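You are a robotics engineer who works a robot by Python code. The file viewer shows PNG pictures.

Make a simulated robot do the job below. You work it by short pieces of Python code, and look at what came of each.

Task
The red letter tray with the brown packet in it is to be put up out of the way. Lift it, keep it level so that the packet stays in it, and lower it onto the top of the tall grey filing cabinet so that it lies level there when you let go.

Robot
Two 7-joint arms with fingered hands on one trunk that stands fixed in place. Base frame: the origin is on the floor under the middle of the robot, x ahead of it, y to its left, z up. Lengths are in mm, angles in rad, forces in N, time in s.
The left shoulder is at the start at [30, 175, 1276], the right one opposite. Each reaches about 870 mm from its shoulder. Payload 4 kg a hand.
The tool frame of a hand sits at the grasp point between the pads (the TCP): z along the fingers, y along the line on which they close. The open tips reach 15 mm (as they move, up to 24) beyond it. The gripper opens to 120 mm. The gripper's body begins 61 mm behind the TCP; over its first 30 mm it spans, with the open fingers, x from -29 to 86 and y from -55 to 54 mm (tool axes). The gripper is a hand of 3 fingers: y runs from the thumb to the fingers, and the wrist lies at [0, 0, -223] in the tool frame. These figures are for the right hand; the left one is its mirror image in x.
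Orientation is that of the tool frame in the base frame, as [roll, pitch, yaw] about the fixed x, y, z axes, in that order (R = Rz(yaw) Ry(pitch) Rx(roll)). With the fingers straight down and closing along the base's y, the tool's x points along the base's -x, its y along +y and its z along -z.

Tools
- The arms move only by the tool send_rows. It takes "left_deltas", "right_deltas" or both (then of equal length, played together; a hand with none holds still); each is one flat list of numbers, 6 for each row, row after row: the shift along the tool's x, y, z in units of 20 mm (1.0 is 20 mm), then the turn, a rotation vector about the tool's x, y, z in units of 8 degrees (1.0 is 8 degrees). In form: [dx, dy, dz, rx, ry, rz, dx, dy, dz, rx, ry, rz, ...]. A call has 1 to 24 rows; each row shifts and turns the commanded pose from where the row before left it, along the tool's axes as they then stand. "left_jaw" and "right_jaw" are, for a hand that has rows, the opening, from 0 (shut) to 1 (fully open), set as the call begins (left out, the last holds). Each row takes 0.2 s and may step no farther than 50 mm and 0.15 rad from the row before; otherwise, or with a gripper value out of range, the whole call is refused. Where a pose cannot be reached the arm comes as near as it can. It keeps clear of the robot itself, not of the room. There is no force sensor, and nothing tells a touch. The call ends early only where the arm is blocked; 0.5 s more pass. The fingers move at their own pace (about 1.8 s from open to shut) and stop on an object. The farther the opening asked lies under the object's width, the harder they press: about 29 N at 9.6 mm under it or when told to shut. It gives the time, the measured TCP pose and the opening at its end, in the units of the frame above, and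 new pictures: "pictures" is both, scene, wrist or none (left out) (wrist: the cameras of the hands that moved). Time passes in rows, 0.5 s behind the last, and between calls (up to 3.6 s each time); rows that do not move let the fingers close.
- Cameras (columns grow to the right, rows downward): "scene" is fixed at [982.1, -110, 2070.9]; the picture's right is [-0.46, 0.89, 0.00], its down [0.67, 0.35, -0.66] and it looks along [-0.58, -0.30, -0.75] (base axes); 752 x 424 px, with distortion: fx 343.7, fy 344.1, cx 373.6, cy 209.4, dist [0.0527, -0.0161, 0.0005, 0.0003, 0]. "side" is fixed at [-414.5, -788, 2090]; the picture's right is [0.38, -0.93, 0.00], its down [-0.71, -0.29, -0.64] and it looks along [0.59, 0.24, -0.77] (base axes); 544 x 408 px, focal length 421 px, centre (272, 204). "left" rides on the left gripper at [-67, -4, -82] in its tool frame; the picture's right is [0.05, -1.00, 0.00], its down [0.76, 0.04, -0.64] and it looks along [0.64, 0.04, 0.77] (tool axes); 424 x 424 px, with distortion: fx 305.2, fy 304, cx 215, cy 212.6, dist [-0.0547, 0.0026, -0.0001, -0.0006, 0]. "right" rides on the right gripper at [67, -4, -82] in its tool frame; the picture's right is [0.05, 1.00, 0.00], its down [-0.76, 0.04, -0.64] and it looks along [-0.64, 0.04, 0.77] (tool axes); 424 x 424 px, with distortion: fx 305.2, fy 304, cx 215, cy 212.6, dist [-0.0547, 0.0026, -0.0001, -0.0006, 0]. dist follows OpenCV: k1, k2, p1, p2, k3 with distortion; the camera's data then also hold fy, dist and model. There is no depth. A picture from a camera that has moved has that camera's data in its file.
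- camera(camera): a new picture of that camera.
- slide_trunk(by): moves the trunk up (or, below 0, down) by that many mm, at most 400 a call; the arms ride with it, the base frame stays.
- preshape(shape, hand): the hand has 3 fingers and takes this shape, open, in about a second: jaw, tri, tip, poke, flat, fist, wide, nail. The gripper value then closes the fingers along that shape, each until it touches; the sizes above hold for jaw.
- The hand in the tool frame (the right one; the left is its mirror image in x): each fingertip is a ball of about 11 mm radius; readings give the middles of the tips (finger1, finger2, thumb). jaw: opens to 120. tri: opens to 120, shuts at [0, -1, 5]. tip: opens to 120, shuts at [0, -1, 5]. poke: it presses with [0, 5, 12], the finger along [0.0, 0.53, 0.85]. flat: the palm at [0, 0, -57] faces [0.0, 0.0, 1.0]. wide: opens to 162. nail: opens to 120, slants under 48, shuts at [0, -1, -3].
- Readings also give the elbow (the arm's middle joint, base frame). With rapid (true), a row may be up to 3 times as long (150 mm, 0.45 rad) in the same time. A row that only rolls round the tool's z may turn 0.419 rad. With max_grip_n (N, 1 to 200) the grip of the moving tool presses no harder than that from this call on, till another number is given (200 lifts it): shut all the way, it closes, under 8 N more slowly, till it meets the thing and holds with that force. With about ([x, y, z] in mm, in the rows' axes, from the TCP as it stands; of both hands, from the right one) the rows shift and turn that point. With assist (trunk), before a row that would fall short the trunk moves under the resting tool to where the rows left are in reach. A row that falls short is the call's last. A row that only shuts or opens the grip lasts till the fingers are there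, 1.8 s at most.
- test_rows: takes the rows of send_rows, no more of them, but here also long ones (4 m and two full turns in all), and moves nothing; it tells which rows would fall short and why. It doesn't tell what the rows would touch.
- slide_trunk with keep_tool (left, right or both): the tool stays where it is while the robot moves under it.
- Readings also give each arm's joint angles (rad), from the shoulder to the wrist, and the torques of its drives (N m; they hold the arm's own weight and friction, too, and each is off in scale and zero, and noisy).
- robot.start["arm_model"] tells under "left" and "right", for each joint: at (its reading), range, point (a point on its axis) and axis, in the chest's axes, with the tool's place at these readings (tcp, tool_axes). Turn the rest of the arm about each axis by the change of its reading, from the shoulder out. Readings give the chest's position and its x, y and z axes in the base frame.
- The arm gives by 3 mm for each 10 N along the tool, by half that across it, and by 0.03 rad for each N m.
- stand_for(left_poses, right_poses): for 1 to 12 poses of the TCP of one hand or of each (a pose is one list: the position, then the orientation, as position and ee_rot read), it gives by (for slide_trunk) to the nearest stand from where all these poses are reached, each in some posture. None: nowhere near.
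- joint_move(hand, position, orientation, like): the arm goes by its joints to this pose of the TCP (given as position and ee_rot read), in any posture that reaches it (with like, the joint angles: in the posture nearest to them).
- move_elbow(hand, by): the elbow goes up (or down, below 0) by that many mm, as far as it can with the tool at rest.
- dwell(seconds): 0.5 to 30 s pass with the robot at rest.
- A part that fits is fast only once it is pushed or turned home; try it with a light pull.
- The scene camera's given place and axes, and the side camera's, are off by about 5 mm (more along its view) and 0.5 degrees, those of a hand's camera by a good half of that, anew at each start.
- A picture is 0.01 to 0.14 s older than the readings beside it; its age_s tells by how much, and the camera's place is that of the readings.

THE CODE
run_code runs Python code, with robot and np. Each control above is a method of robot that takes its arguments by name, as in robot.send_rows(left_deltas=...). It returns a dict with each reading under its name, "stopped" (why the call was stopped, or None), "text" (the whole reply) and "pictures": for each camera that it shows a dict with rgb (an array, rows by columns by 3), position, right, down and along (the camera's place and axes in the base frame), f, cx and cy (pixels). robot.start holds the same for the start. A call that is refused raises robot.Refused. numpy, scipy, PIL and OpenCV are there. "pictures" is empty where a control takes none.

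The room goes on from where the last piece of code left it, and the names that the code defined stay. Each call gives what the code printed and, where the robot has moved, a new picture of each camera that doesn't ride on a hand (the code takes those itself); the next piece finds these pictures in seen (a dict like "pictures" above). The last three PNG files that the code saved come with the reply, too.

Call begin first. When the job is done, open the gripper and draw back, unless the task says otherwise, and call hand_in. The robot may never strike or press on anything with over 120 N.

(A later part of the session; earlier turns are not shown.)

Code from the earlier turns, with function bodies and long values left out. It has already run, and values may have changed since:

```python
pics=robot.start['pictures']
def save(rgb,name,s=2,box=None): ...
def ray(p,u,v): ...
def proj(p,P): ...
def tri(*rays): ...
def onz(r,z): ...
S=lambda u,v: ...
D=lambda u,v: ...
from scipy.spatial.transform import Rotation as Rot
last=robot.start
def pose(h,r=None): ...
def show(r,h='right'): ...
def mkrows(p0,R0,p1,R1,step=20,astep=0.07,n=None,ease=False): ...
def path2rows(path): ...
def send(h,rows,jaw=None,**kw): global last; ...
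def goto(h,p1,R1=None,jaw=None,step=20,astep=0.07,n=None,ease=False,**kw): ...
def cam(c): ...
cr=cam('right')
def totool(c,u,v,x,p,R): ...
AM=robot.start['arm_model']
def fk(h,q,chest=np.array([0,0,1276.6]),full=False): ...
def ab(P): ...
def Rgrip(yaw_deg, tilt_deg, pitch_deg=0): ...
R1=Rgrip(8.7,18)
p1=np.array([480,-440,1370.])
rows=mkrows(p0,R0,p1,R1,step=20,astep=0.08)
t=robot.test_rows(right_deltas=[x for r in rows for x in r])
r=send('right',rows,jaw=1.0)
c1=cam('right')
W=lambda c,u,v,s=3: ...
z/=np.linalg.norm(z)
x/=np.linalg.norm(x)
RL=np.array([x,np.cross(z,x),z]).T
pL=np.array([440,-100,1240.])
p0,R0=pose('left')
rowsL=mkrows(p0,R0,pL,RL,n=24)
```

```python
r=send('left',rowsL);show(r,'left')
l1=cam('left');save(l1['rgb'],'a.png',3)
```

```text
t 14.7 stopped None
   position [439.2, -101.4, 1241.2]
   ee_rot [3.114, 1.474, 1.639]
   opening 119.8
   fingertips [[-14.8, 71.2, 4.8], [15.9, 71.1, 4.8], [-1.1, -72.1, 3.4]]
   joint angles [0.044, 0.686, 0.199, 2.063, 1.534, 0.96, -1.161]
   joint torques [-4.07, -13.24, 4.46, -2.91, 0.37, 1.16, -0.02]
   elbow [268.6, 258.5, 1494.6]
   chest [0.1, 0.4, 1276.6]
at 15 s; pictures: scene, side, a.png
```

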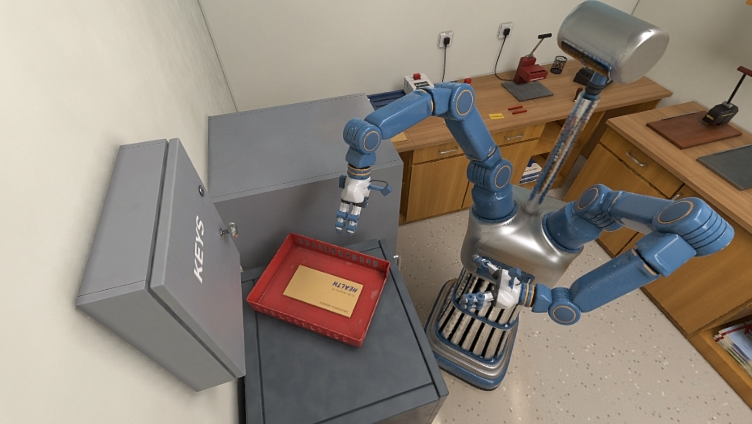

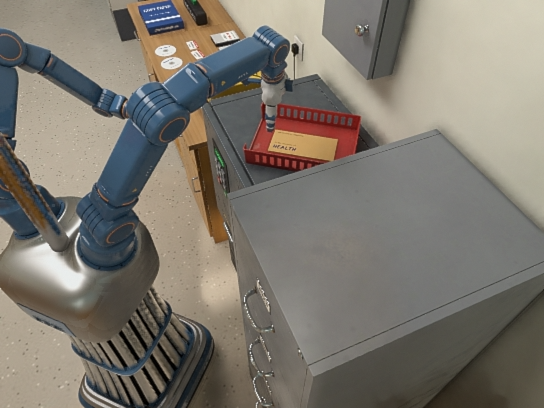

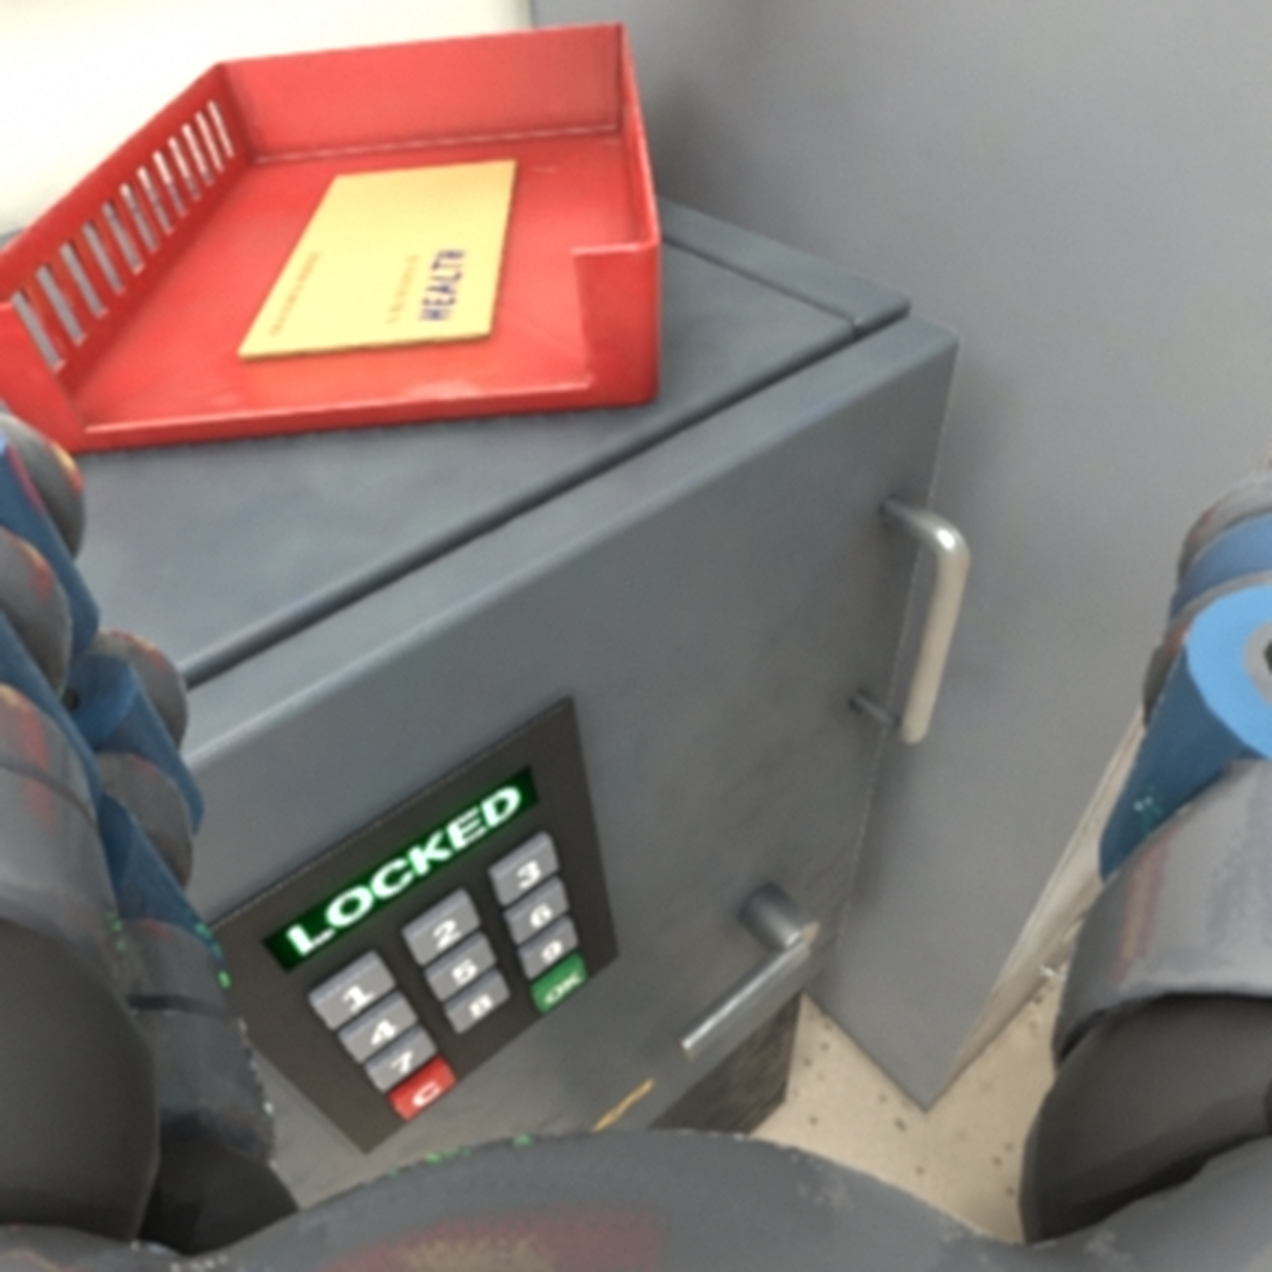

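```python
z=np.array([0.25,-1,0.36]);z/=np.linalg.norm(z);x=np.array([0,0,-1.]);x-=z*(x@z);x/=np.linalg.norm(x)
RL=np.array([x,np.cross(z,x),z]).T
r=goto('left',[440,-110,1230],RL);show(r,'left')
l2=cam('left');save(l2['rgb'],'a.png',3)
print('back near rim',tri(W(c1,458,783),W(l1,623,23)))
print('back far rim',tri(W(c1,957,685),W(l1,217,63)))
print('pk',tri(W(c1,903,16),W(l1,239,354)),tri(W(c1,803,543),W(l1,335,177)),tri(W(c1,601,2),W(l1,491,333)),tri(W(c1,586,573),W(l1,517,160)))
print('front near rim',tri(W(l1,657,242),S(798,728),D(192,297)))
print('front near bottom',tri(W(l1,655,402),D(198,337)))
```

```text
t 16.6 stopped None
   position [440.4, -109.4, 1229.2]
   ee_rot [0.001, 1.235, -1.321]
   opening 119.8
   fingertips [[-14.8, 71.2, 4.8], [15.9, 71.1, 4.8], [-1.1, -72.1, 3.4]]
   joint angles [0.18, 0.997, 0.311, 2.079, 1.782, 1.295, -1.625]
   joint torques [-4.24, -13.84, 5.79, -1.1, -0.24, 1.45, -0.08]
   elbow [324.8, 266.7, 1403.1]
   chest [0.2, 0.5, 1276.6]
back near rim (array([ 505.2, -656.8, 1194.1]), [2.1, 2.1])
back far rim (array([ 749.6, -628.1, 1189.7]), [4.7, 4.7])
pk (array([ 643.5, -371. , 1131.1]), [5.5, 5.5]) (array([ 672.5, -580.1, 1135.2]), [4.8, 4.8]) (array([ 537.1, -387.6, 1131.4]), [2.9, 2.9]) (array([ 565.3, -593.6, 1137.4]), [2.7, 2.7])
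front near rim (array([ 460.1, -334.2, 1185.9]), [5.2, 4.4, 4.1])
front near bottom (array([ 462.7, -339.2, 1124.6]), [2.9, 2.9])
at 17 s; pictures: scene, side, a.png
```

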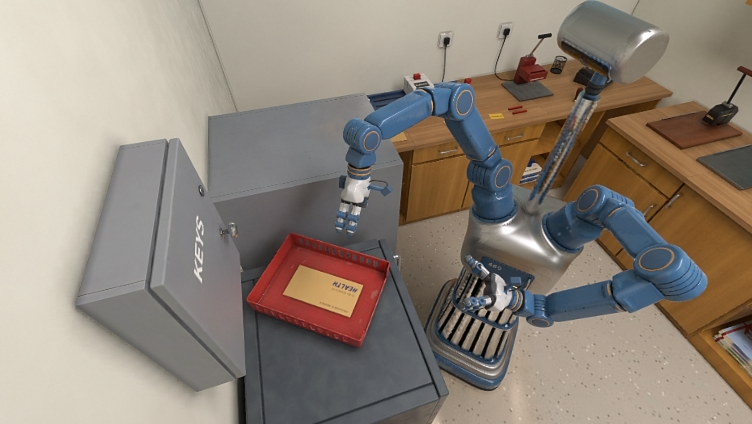

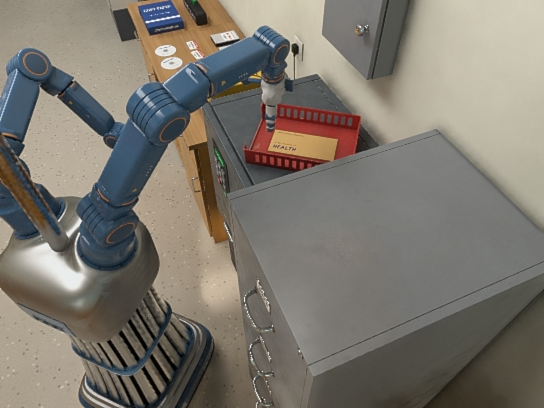

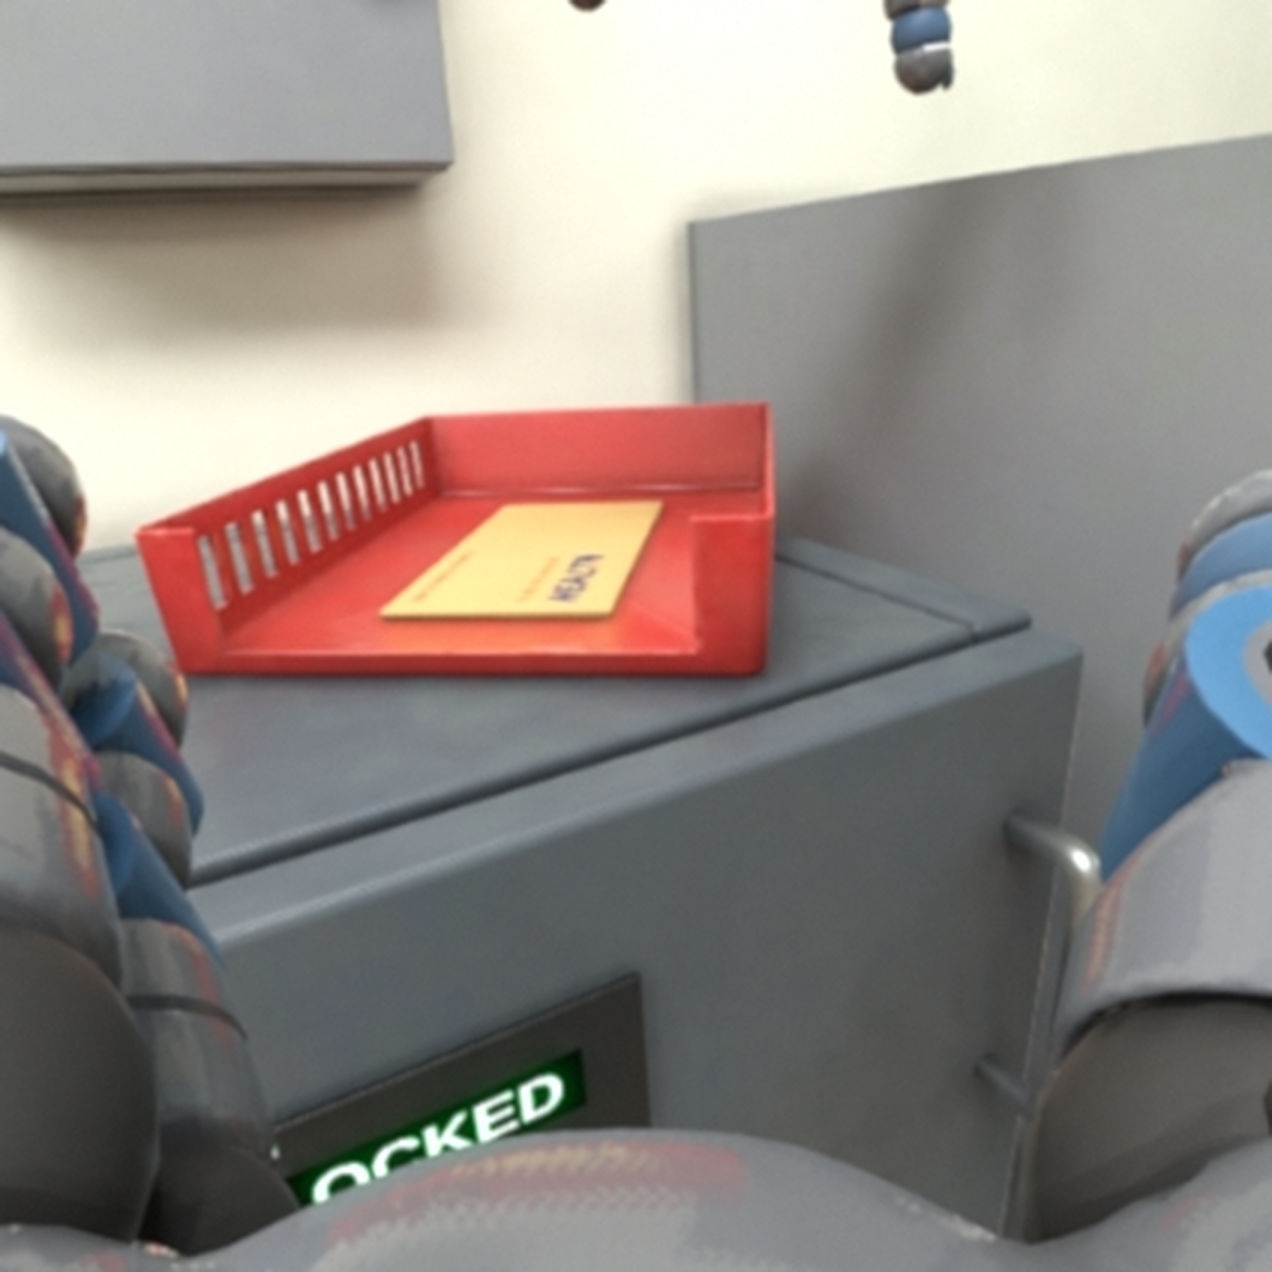

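```python
r=goto('right',[483,-510,1245],Rgrip(8.3,18),jaw=0.25,step=15);show(r)
c2=cam('right');save(c2['rgb'],'a.png',3)
l3=cam('left');save(l3['rgb'],'b.png',6,(150,20,350,240))
```

```text
t 19.3 stopped None
   position [483.7, -509.3, 1245.9]
   ee_rot [2.827, -0.001, 1.717]
   opening 28.8
   fingertips [[15.6, 24.5, 4.8], [-15.1, 24.7, 6.2], [0.3, -25.9, 3.0]]
   joint angles [0.604, 0.377, 0.009, 1.335, -0.079, 1.007, -0.768]
   joint torques [-3.33, -14.54, 2.55, -7.86, 0.19, -0.16, 0.0]
   elbow [157.5, -359.1, 1523.6]
   chest [0.4, 0.6, 1276.6]
at 19 s; pictures: scene, side, a.png, b.png
```

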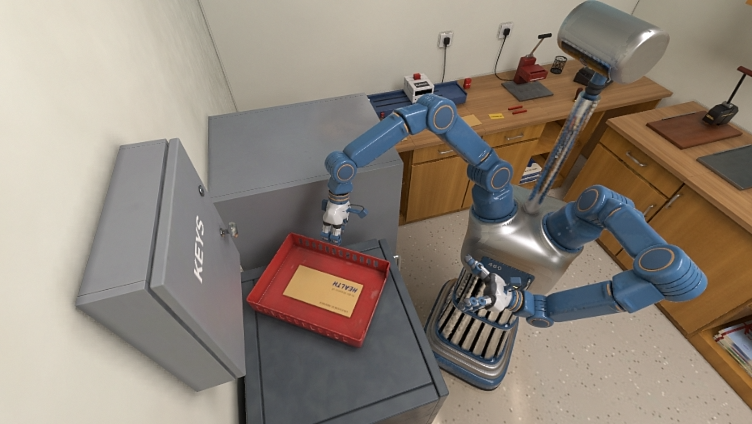

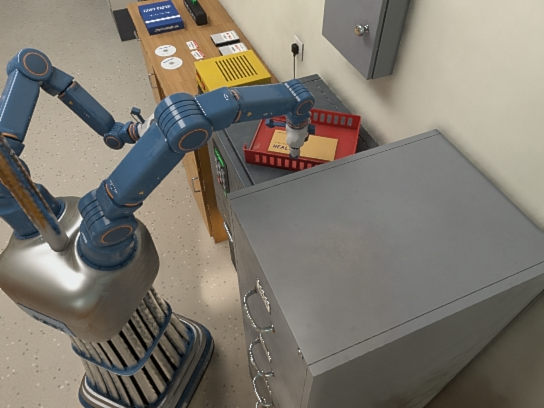

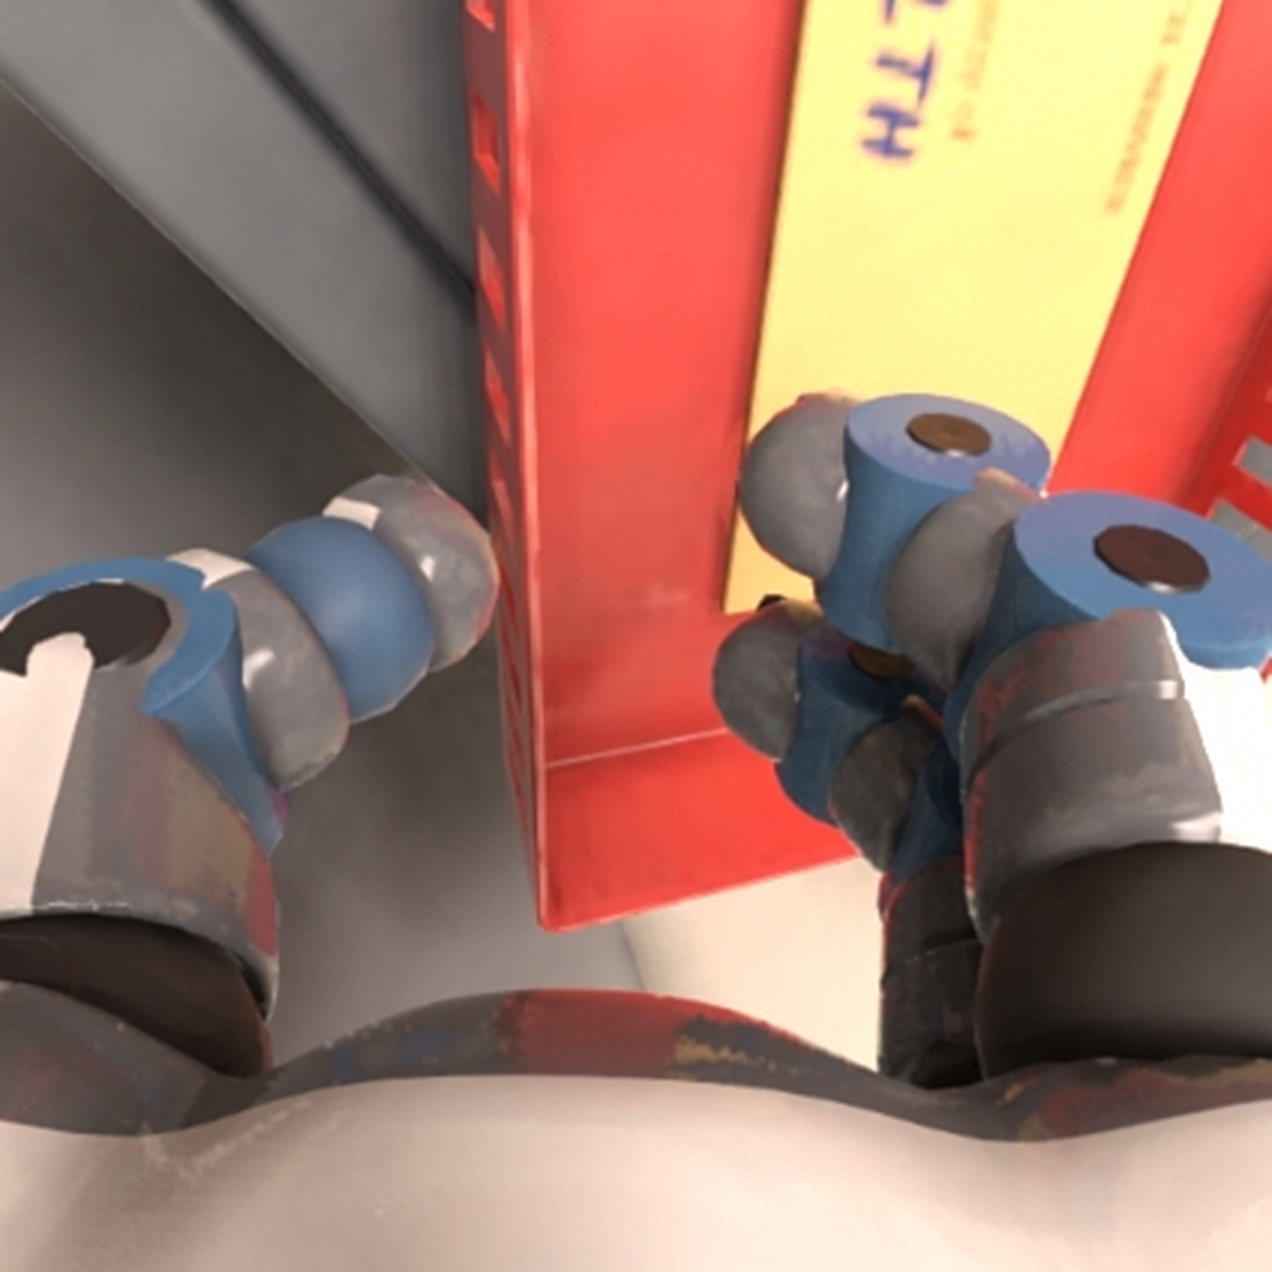

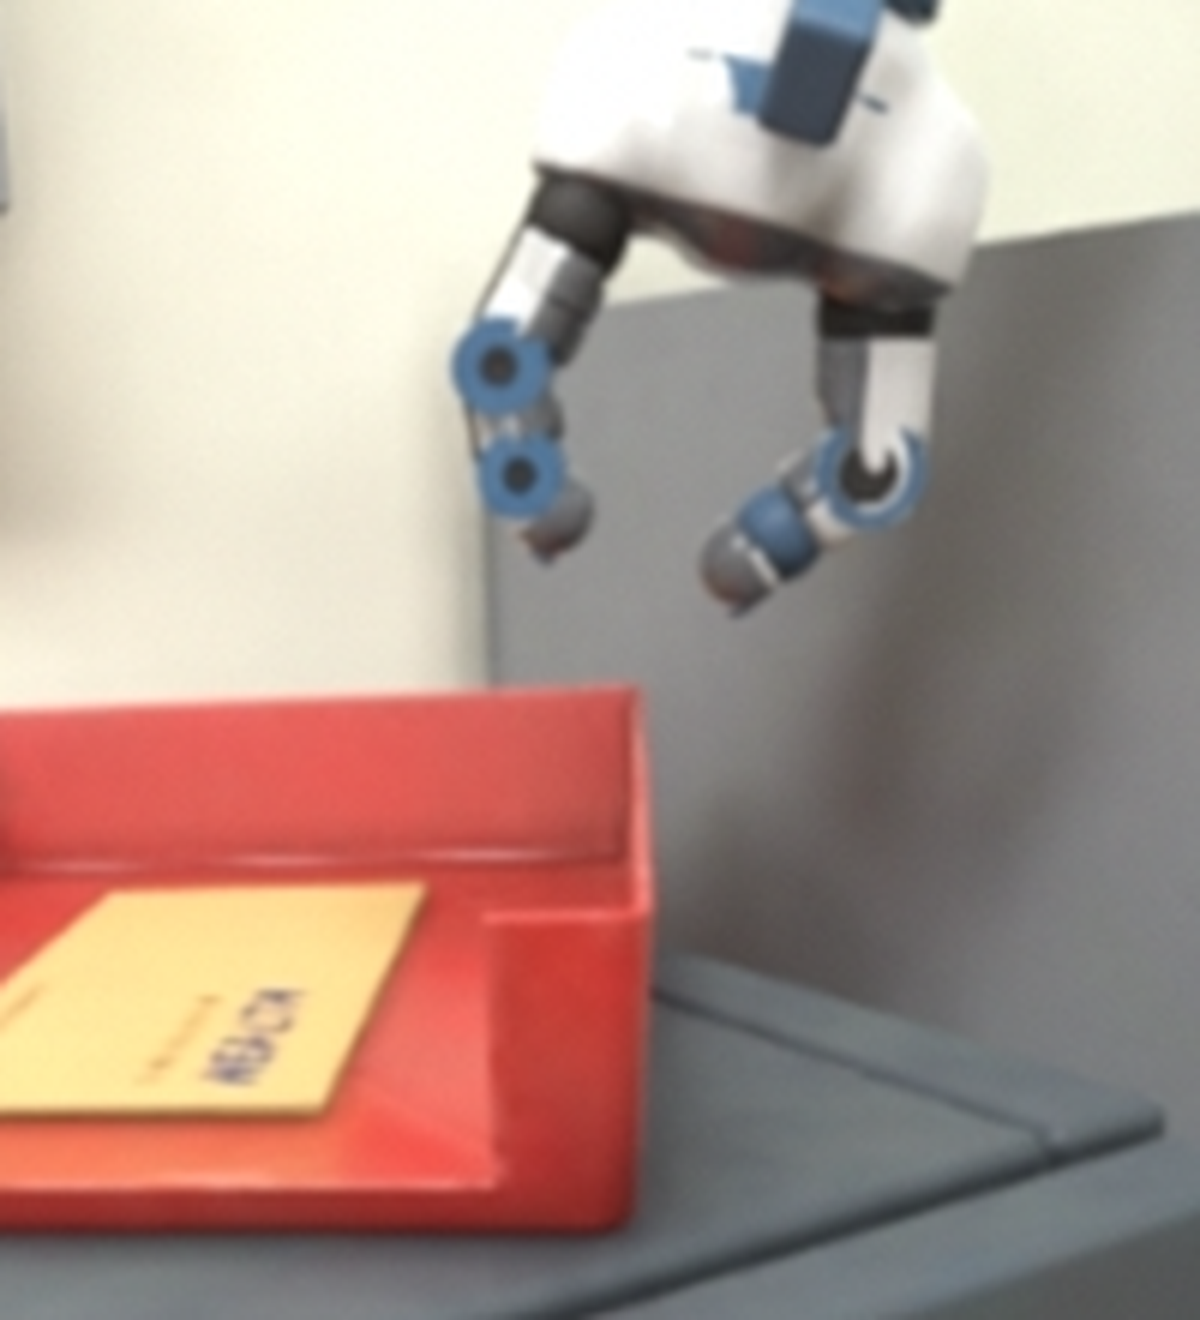

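```python
r=send('right',[[0]*6],jaw=0.025);show(r)
l4=cam('left');save(l4['rgb'],'a.png',8,(200,10,340,150))
p,R=pose('right')
print(proj(l4,[p+R@np.array(f) for f in r['right_fingertips']]))
r=send('right',[[0]*6],jaw=0.0);show(r)
l5=cam('left');save(l5['rgb'],'b.png',8,(200,10,340,150))
```

```text
t 20.8 stopped None
   position [483.7, -509.3, 1246.1]
   ee_rot [2.827, -0.001, 1.717]
   opening 4.9
   fingertips [[15.0, 7.0, 3.1], [-15.4, 7.2, 3.2], [-0.4, -10.1, 0.2]]
   joint angles [0.604, 0.375, 0.009, 1.335, -0.079, 1.007, -0.768]
   joint torques [-3.16, -14.26, 2.61, -8.13, 0.3, -0.14, -0.04]
   elbow [157.5, -359.1, 1523.6]
   chest [0.5, 0.4, 1276.6]
[[251.595 109.453]
 [251.604 108.697]
 [262.825 110.277]]
t 21.7 stopped None
   position [483.7, -509.3, 1246.1]
   ee_rot [2.827, -0.001, 1.717]
   opening 0.0
   fingertips [[16.5, 0.0, 2.7], [-16.8, 0.4, 3.0], [-0.2, -5.0, -0.1]]
   joint angles [0.604, 0.375, 0.009, 1.335, -0.079, 1.005, -0.768]
   joint torques [-3.15, -14.31, 2.46, -8.2, 0.25, -0.09, -0.04]
   elbow [157.5, -359.1, 1523.6]
   chest [0.5, 0.4, 1276.6]
at 22 s; pictures: scene, side, a.png, b.png
```

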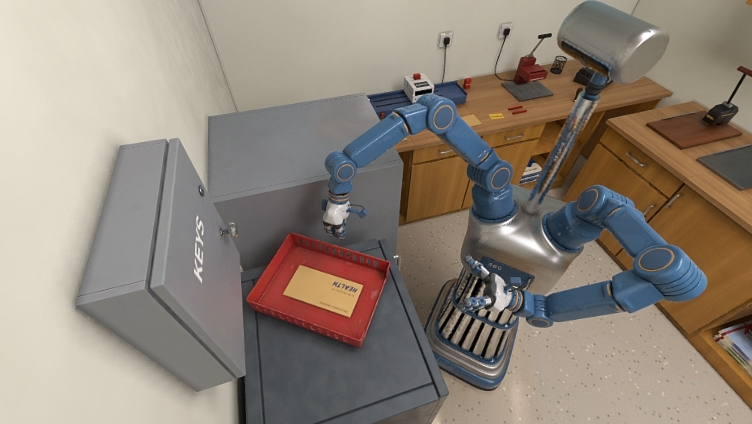

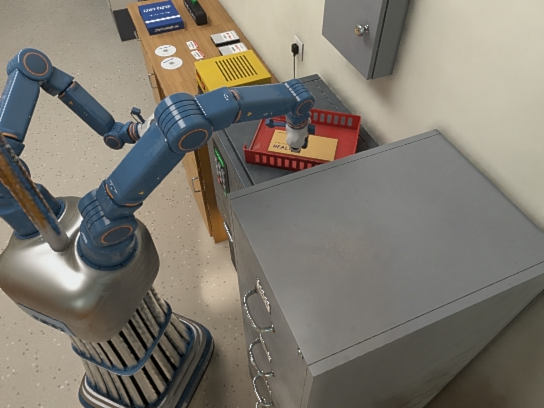

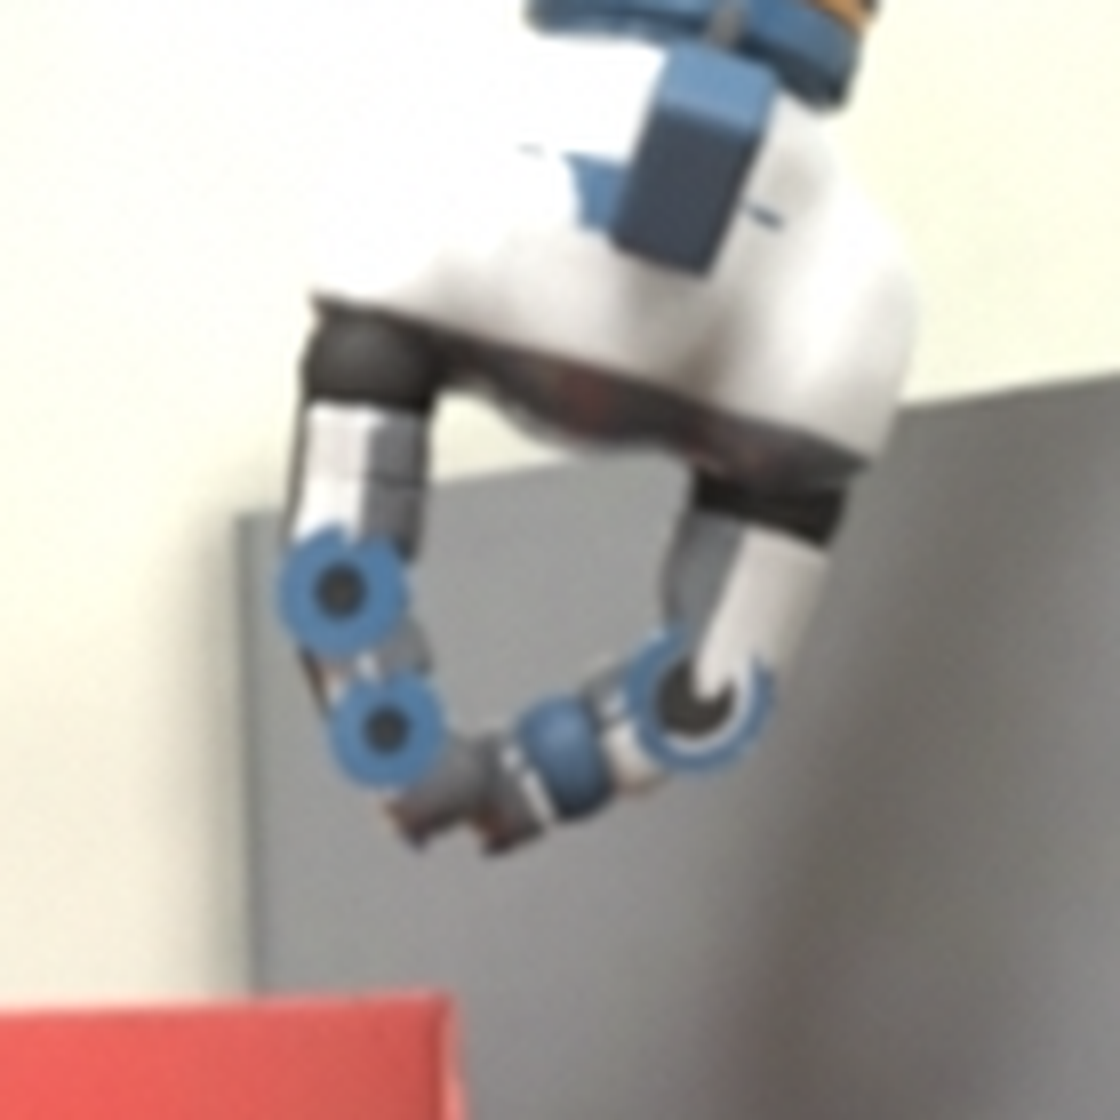

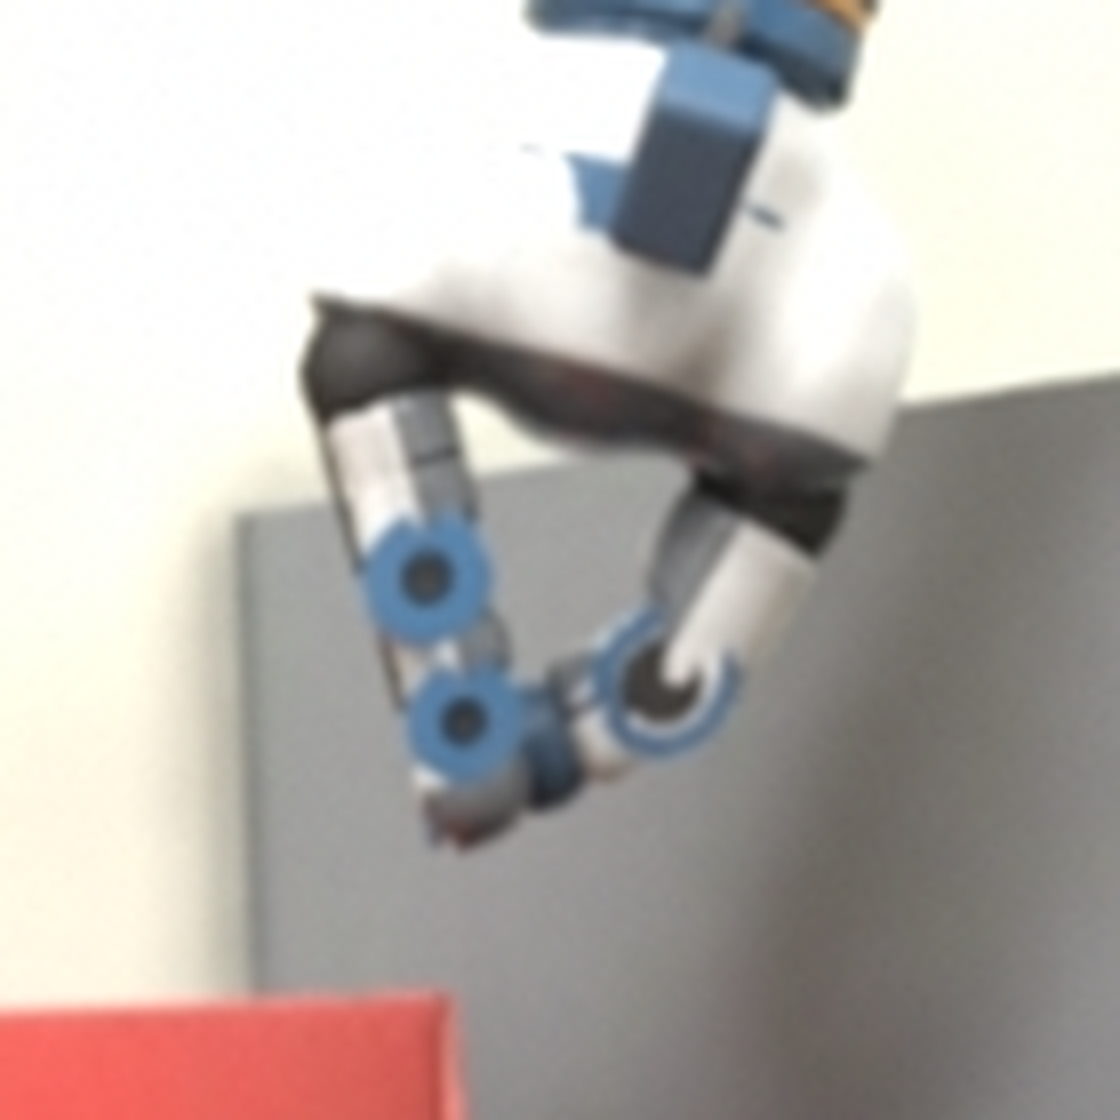

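```python
from scipy.optimize import least_squares
def adj(c,e):
    c=dict(c);R=np.array([c['right'],c['down'],c['along']],float)
    u,_,vt=np.linalg.svd(R);R=u@vt
    c['position']=np.array(c['position'])+R.T@e[:3]
    R2=Rot.from_rotvec(e[3:]/1000).as_matrix()@R
    c['right'],c['down'],c['along']=R2
    return c
s4=lambda u,v:(190+u/4-.5,80+v/4-.5); d3=lambda u,v:(180+u/3-.5,50+v/3-.5); w3=lambda u,v:(u/3-.5,v/3-.5); w2=lambda u,v:(u/2-.5,v/2-.5)
sc,sd,r0=pics['scene'],pics['side'],pics['right']
obs=[]
def O(k,c,f,**kw):
    for n,uv in kw.items(): obs.append((k,c,n,np.array(f(*uv))))
O(0,sc,s4,BN=(405,612),BF=(227,881),FF=(690,1040),FN=(799,728),P1=(641,950),P2=(372,857),P3=(692,820),P4=(441,740),C1=(851,330),C2=(697,51),C3=(74,146),S1=(1035,1254),S2=(778,634))
O(1,sd,d3,BF=(542,197),FF=(246,155),FN=(191,297),P1=(286,238),P2=(474,267),P3=(264,302),C1=(143,432),C2=(402,978),C4=(773,238),S1=(66,165),FNb=(198,337))
O(2,c1,w3,BN=(457,784),BF=(958,686),P1=(904,16),P2=(803,543),P3=(601,2),P4=(586,573))
O(2,c2,w3,BN=(541,931),P4=(725,612))
O(2,r0,w2,FF=(459,547),BF=(151,562),P1=(395,466),P2=(195,479),P3=(382,382),P4=(159,398),S1=(667,497),S2=(330,177))
O(2,cr,w2,BN=(39,381))
O(3,l1,w3,BN=(624,22),BF=(217,63),FN=(659,241),FNb=(657,402),P1=(239,354),P2=(335,177),P3=(491,333),P4=(517,160),S2=(958,341))
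O(3,l2,w3,BN=(771,403),BF=(426,417),FN=(775,515),FF=(136,528),FNb=(765,675),P1=(381,614),P2=(499,505),P3=(612,613),P4=(663,501),S2=(1083,655),C4=(690,223))
def model(x):
    cx,cy,yaw,Wd,L,zr,zb,zp,zc,zs=x[:10];n=np.array([np.cos(yaw),np.sin(yaw),0]);t=np.array([n[1],-n[0],0]);c=np.array([cx,cy,0]);Z=np.array([0,0,1])
    P=dict(BN=c-n*Wd/2+t*L/2+Z*zr,BF=c+n*Wd/2+t*L/2+Z*zr,FN=c-n*Wd/2-t*L/2+Z*zr,FF=c+n*Wd/2-t*L/2+Z*zr)
    P['FNb']=c-n*(Wd/2-x[10])-t*(L/2-x[10])+Z*zb
    i=11
    for k,zz in [('P1',zp),('P2',zp),('P3',zp),('P4',zp),('C1',zc),('C2',zc),('C3',zc),('C4',zc),('S1',zs),('S2',zs)]:
        P[k]=np.array([x[i],x[i+1],zz]);i+=2
    return P,x[i:].reshape(4,6)
pr,Rr=np.array([483.7,-509.3,1246.1]),Rot.from_euler('xyz',[2.827,-0.001,1.717]).as_matrix()
def res(x):
    P,E=model(x);o=[]
    for k,c,n,uv in obs:o+=list((proj(adj(c,E[k]),P[n])[0]-uv)/0.6)
    for k in range(4):
        s=1 if k<2 else .6
        o+=list(E[k,:3]/(4*s))+list(E[k,3:]/(7*s))
    o+=list((proj(adj(l3,E[3]),pr+Rr@np.array([0.3,-25.9,3.0]))[0]-np.array([150+738/6-.5,20+568/6-.5]))/0.7)
    return np.array(o)
x0=np.r_[605,-482,.15,246,340,1183,1120,1126,1310,1115,3,644,-367,675,-582,537,-385,567,-597,171,-430,-159,-760,280,-1200,610,-870,692,-50,370,-380,np.zeros(24)]
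sol=least_squares(res,x0,loss='soft_l1');P,E=model(sol.x)
print(sol.x[:11],np.degrees(sol.x[2]));print(E)
for k,v in P.items():print(k,v.round(1),ab(v))
rr=res(sol.x);print([(o[0],o[2],(rr[2*i:2*i+2]*.6).round(1).tolist()) for i,o in enumerate(obs) if np.abs(rr[2*i:2*i+2]).max()>2],rr[-2:])
```

```text
[ 607.945 -487.503    0.147  249.363  337.739 1186.988 1123.68  1129.917 1320.271 1109.059    3.913] 8.448335451914176
[[-1.742  0.072 -8.005 -6.245  5.81  -2.192]
 [ 0.263 -1.389  2.756 -1.317 -3.109 -1.611]
 [ 5.437  4.95  -3.81  -1.64   0.501  1.699]
 [ 0.347 -1.394  8.033  1.598  0.305  2.086]]
BN [ 509.4 -672.9 1187. ] [-116.  836. 1187.]
BF [ 756.1 -636.2 1187. ] [  85.  984. 1187.]
FN [ 459.8 -338.8 1187. ] [  86.  565. 1187.]
FF [ 706.5 -302.1 1187. ] [ 286.  713. 1187.]
FNb [ 464.3 -342.1 1123.7] [  86.  570. 1124.]
P1 [ 646.4 -372.1 1129.9] [ 194.  720. 1130.]
P2 [ 679.4 -588.3 1129.9] [  64.  896. 1130.]
P3 [ 539.3 -388.3 1129.9] [ 107.  656. 1130.]
P4 [ 571.1 -603.9 1129.9] [ -23.  831. 1130.]
C1 [ 170.8 -436.5 1320.3] [-188.  429. 1320.]
C2 [-157.9 -765.1 1320.3] [-653.  429. 1320.]
C3 [  272.7 -1203.9  1320.3] [-658. 1044. 1320.]
C4 [ 607.3 -873.8 1320.3] [-188. 1047. 1320.]
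S1 [ 695.4  -56.7 1109.1] [ 452.  532. 1109.]
S2 [ 337.5 -419.3 1109.1] [ -58.  535. 1109.]
[(0, 'FF', [-1.8, -0.2]), (1, 'FF', [1.2, -0.3]), (2, 'S1', [-0.1, -1.3]), (2, 'S2', [6.2, -12.0]), (3, 'P2', [1.7, 0.8])] [ 0.922 -0.384]
at 22 s; pictures: none, as the robot has not moved
```

```python
obs=[o for o in obs if not(o[2]=='S2' and o[0]==2)]
sol=least_squares(res,sol.x,loss='soft_l1');P,E=model(sol.x)
print(sol.x[:11],np.degrees(sol.x[2]));print(E)
for k,v in P.items():print(k,v.round(1),ab(v))
for uv in [(514,0),(525,300),(535,600),(543,900)]: print(onz(ray(adj(c2,E[2]),*w3(*uv)),sol.x[5]))
def xy(a,b,z): return np.array([(a+b)*.70711,(a-b)*.70711,z])
def ik(h,p,R,q0,chest=np.array([0,0,1276.6])):
    rg=np.array(AM[h]['range'])
    def f(q):
        pp,RR=fk(h,q,chest);return np.r_[pp-p,200*Rot.from_matrix(RR.T@R).as_rotvec(),0.5*(q-q0)]
    s=least_squares(f,np.clip(q0,rg[:,0]+1e-3,rg[:,1]-1e-3),bounds=(rg[:,0],rg[:,1]));return s.x,np.abs(s.fun[:6]).max()
q=np.array(last['right_joint angles'])
for p,yw in [((485,-512,1150),8.4),((485,-512,1200),8.4),(xy(-20,600,1260),8.4),(xy(-20,580,1410),0),(xy(-220,570,1410),-20),(xy(-430,550,1410),-45),(xy(-430,550,1350),-45)]:
    q,e=ik('right',np.array(p,float),Rgrip(yw,24),q);pts=fk('right',q,full=True)[2]
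    print(np.round(p),q.round(2),round(e,2),'elbow',ab(pts[3]),'wrist',ab(pts[5]))
```

```text
[ 607.298 -487.691    0.147  249.456  337.541 1186.667 1123.253 1129.502 1319.827 1109.923    3.836] 8.425316894245
[[-2.454  0.024 -7.026 -6.258  4.792 -2.918]
 [-0.253 -0.879  2.642 -1.278 -3.33  -2.859]
 [ 4.332  5.348 -3.109 -2.698 -0.146  1.749]
 [ 0.922 -1.173  7.686  1.993 -0.067  1.671]]
BN [ 508.6 -672.9 1186.7] [-116.  835. 1187.]
BF [ 755.4 -636.4 1186.7] [  84.  984. 1187.]
FN [ 459.2 -339.  1186.7] [  85.  564. 1187.]
FF [ 706.  -302.5 1186.7] [ 285.  713. 1187.]
FNb [ 463.5 -342.2 1123.3] [  86.  570. 1123.]
P1 [ 646.  -372.5 1129.5] [ 193.  720. 1130.]
P2 [ 678.7 -588.6 1129.5] [  64.  896. 1130.]
P3 [ 538.7 -388.8 1129.5] [ 106.  656. 1130.]
P4 [ 570.4 -604.3 1129.5] [ -24.  831. 1130.]
C1 [ 170.4 -436.2 1319.8] [-188.  429. 1320.]
C2 [-158.6 -764.6 1319.8] [-653.  428. 1320.]
C3 [  271.4 -1203.2  1319.8] [-659. 1043. 1320.]
C4 [ 606.3 -874.2 1319.8] [-189. 1047. 1320.]
S1 [ 695.2  -57.6 1109.9] [ 451.  532. 1110.]
S2 [ 337.  -415.8 1109.9] [ -56.  532. 1110.]
[ 476.7 -455.5 1186.7]
[ 483.  -495.5 1186.7]
[ 492.  -555.  1186.7]
[ 506.6 -657.2 1186.7]
[ 485 -512 1150] [ 0.75  0.46  0.08  1.53  0.04  0.66 -0.93] 0.0 elbow [-157.  387. 1501.] wrist [ -92.  651. 1353.]
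[ 485 -512 1200] [ 0.72  0.39  0.07  1.48  0.02  0.78 -0.89] 0.0 elbow [-156.  371. 1518.] wrist [ -92.  651. 1403.]
[ 410. -438. 1260.] [ 0.69  0.03  0.1   1.85  0.01  0.76 -0.82] 0.0 elbow [-174.  271. 1579.] wrist [ -93.  546. 1463.]
[ 396. -424. 1410.] [ 0.65 -0.12  0.21  1.58 -0.1   1.15 -0.49] 0.0 elbow [-177.  222. 1594.] wrist [ -84.  516. 1613.]
[ 247. -559. 1410.] [ 0.82 -0.22 -0.15  1.56  0.04  1.18 -0.7 ] 0.0 elbow [-188.  187. 1598.] wrist [-258.  488. 1613.]
[  85. -693. 1410.] [ 1.13 -0.   -0.46  1.23  0.32  1.29 -0.86] 0.0 elbow [-208.  247. 1578.] wrist [-430.  459. 1613.]
[  85. -693. 1350.] [ 1.13 -0.01 -0.46  1.43  0.34  1.1  -0.92] 0.0 elbow [-207.  246. 1578.] wrist [-430.  459. 1553.]
at 22 s; pictures: none, as the robot has not moved
```

```python
RG=Rgrip(8.4,24)
r=send('right',[[0]*6],jaw=0.22)
r=goto('right',[487.5,-516,1215],RG,step=8,astep=0.03);show(r)
def look(box=(170,60,330,230),s=7):
    global cR,cL
    cR=cam('right');save(cR['rgb'],'a.png',2.5)
    cL=cam('left');save(cL['rgb'],'b.png',s,box)
look()
```

```text
t 26.7 stopped None
   position [485.8, -514.8, 1214.6]
   ee_rot [2.723, 0.001, 1.716]
   opening 24.3
   fingertips [[14.6, 23.5, 5.2], [-14.6, 24.4, 5.0], [-0.3, -24.7, 4.4]]
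   joint angles [0.693, 0.379, 0.045, 1.445, 0.03, 0.822, -0.89]
   joint torques [-2.67, -14.5, 2.92, -8.33, 0.51, -0.1, -0.06]
   elbow [151.2, -369.2, 1520.6]
   chest [0.4, 0.4, 1276.6]
at 27 s; pictures: scene, side, a.png, b.png
```

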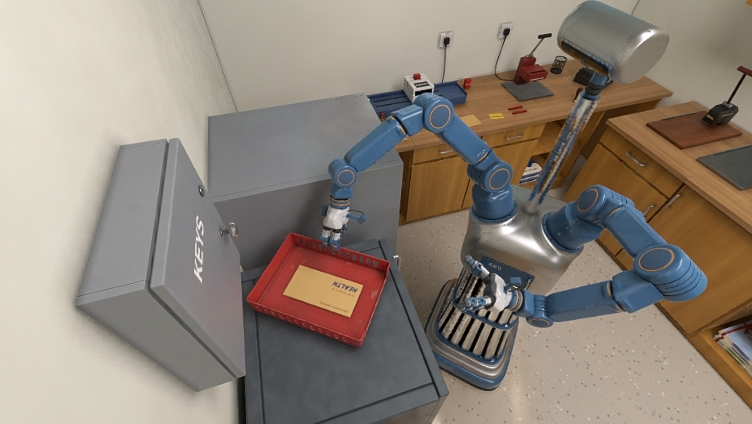

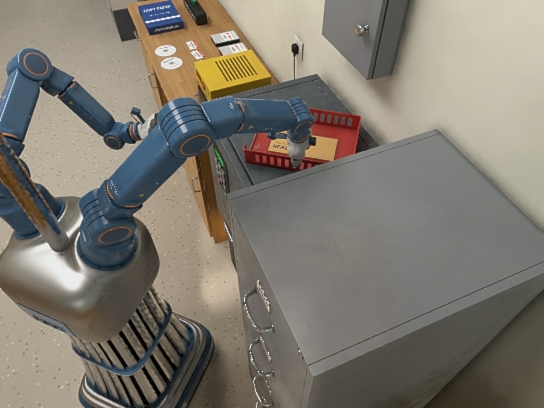

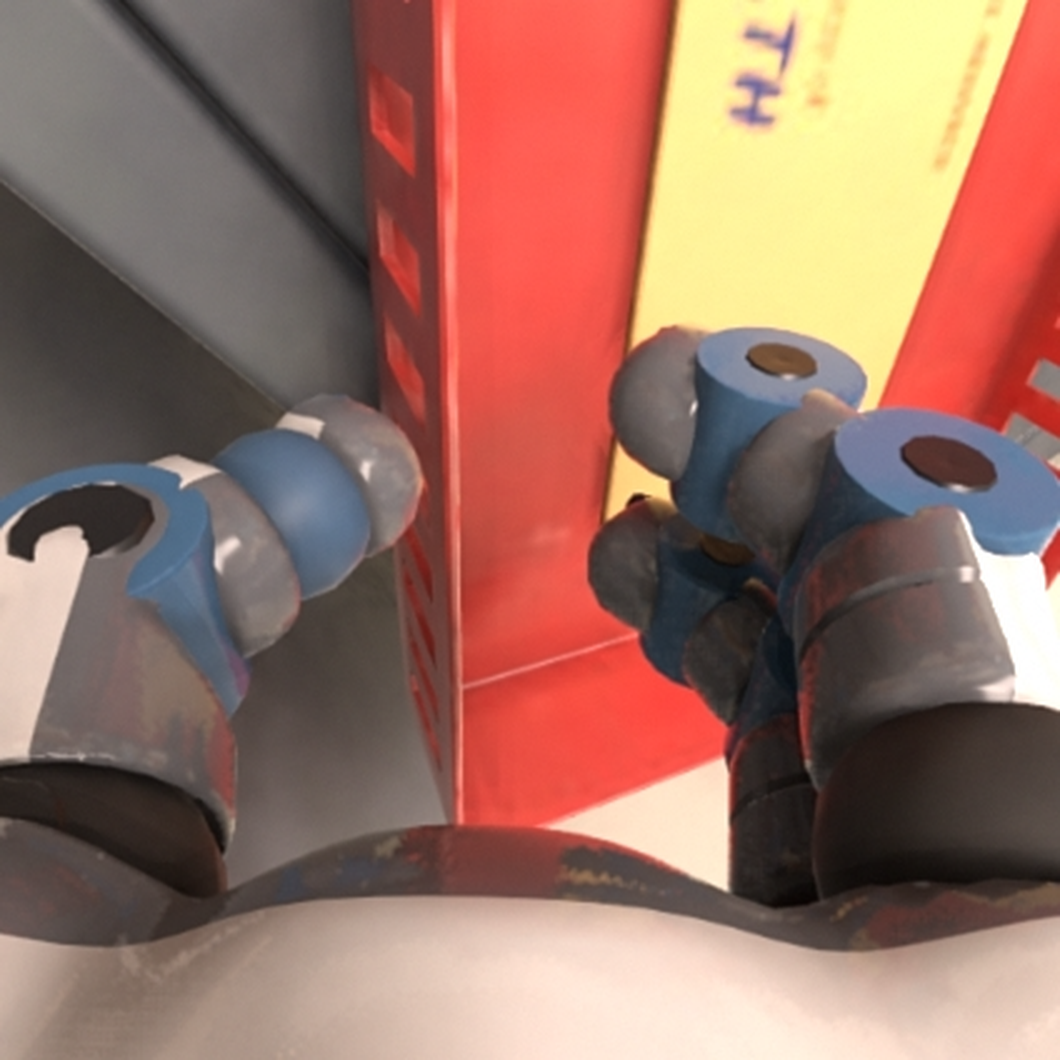

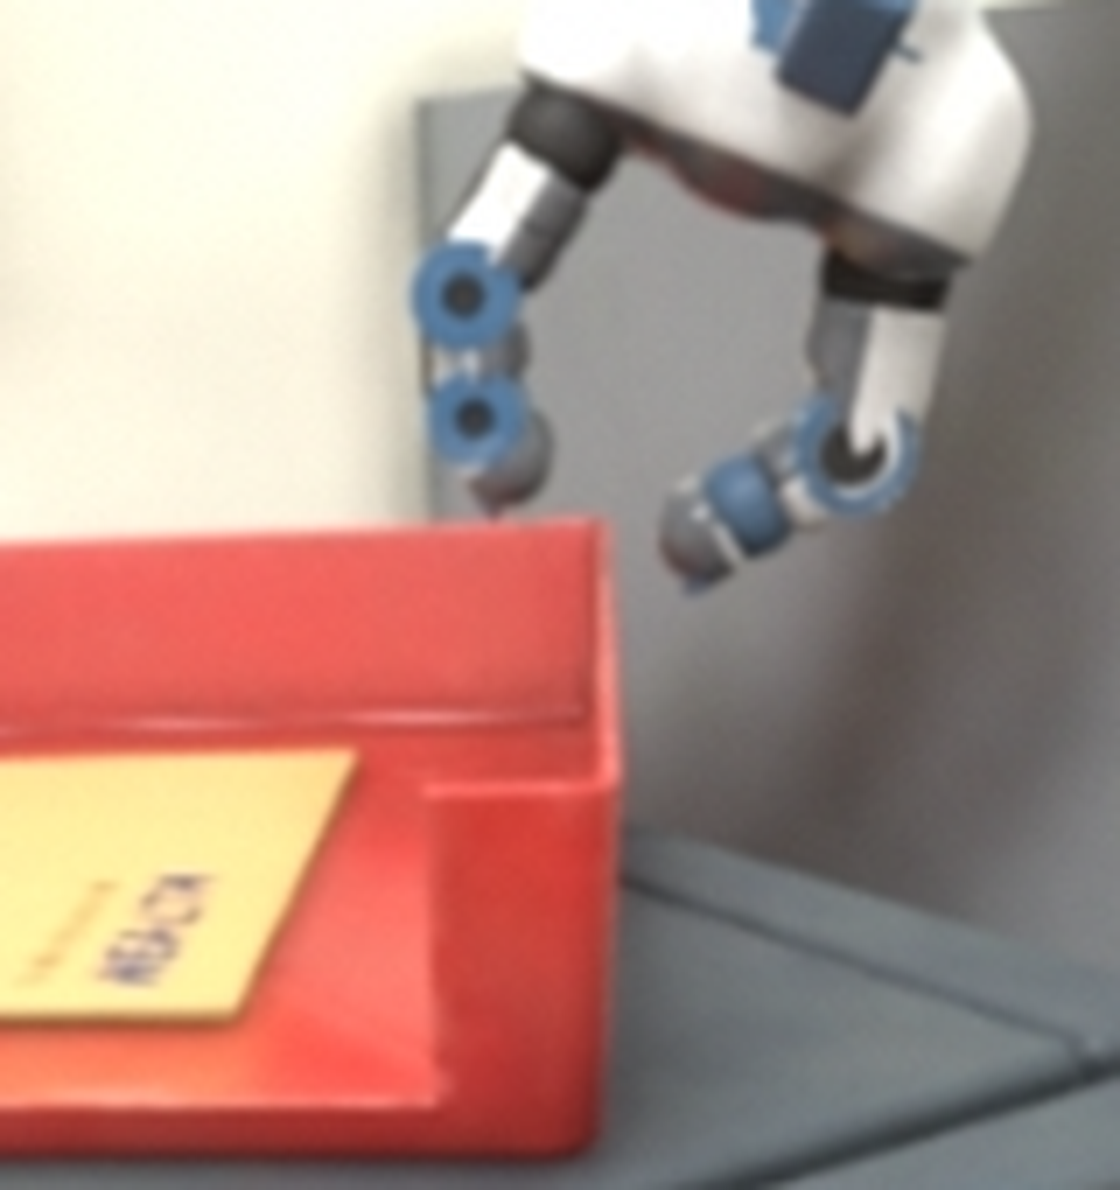

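```python
r=goto('right',[488,-516,1153],RG,step=7,astep=0.03);show(r)
look()
```

```text
t 29.1 stopped None
   position [487.6, -518.3, 1152.4]
   ee_rot [2.723, 0.001, 1.716]
   opening 24.3
   fingertips [[14.6, 23.5, 5.2], [-14.6, 24.4, 5.0], [-0.3, -24.7, 4.4]]
   joint angles [0.731, 0.464, 0.052, 1.496, 0.052, 0.688, -0.942]
   joint torques [-3.25, -15.58, 2.61, -7.53, 0.3, -0.15, -0.01]
   elbow [167.4, -383.2, 1499.1]
   chest [0.5, 0.4, 1276.6]
at 29 s; pictures: scene, side, a.png, b.png
```

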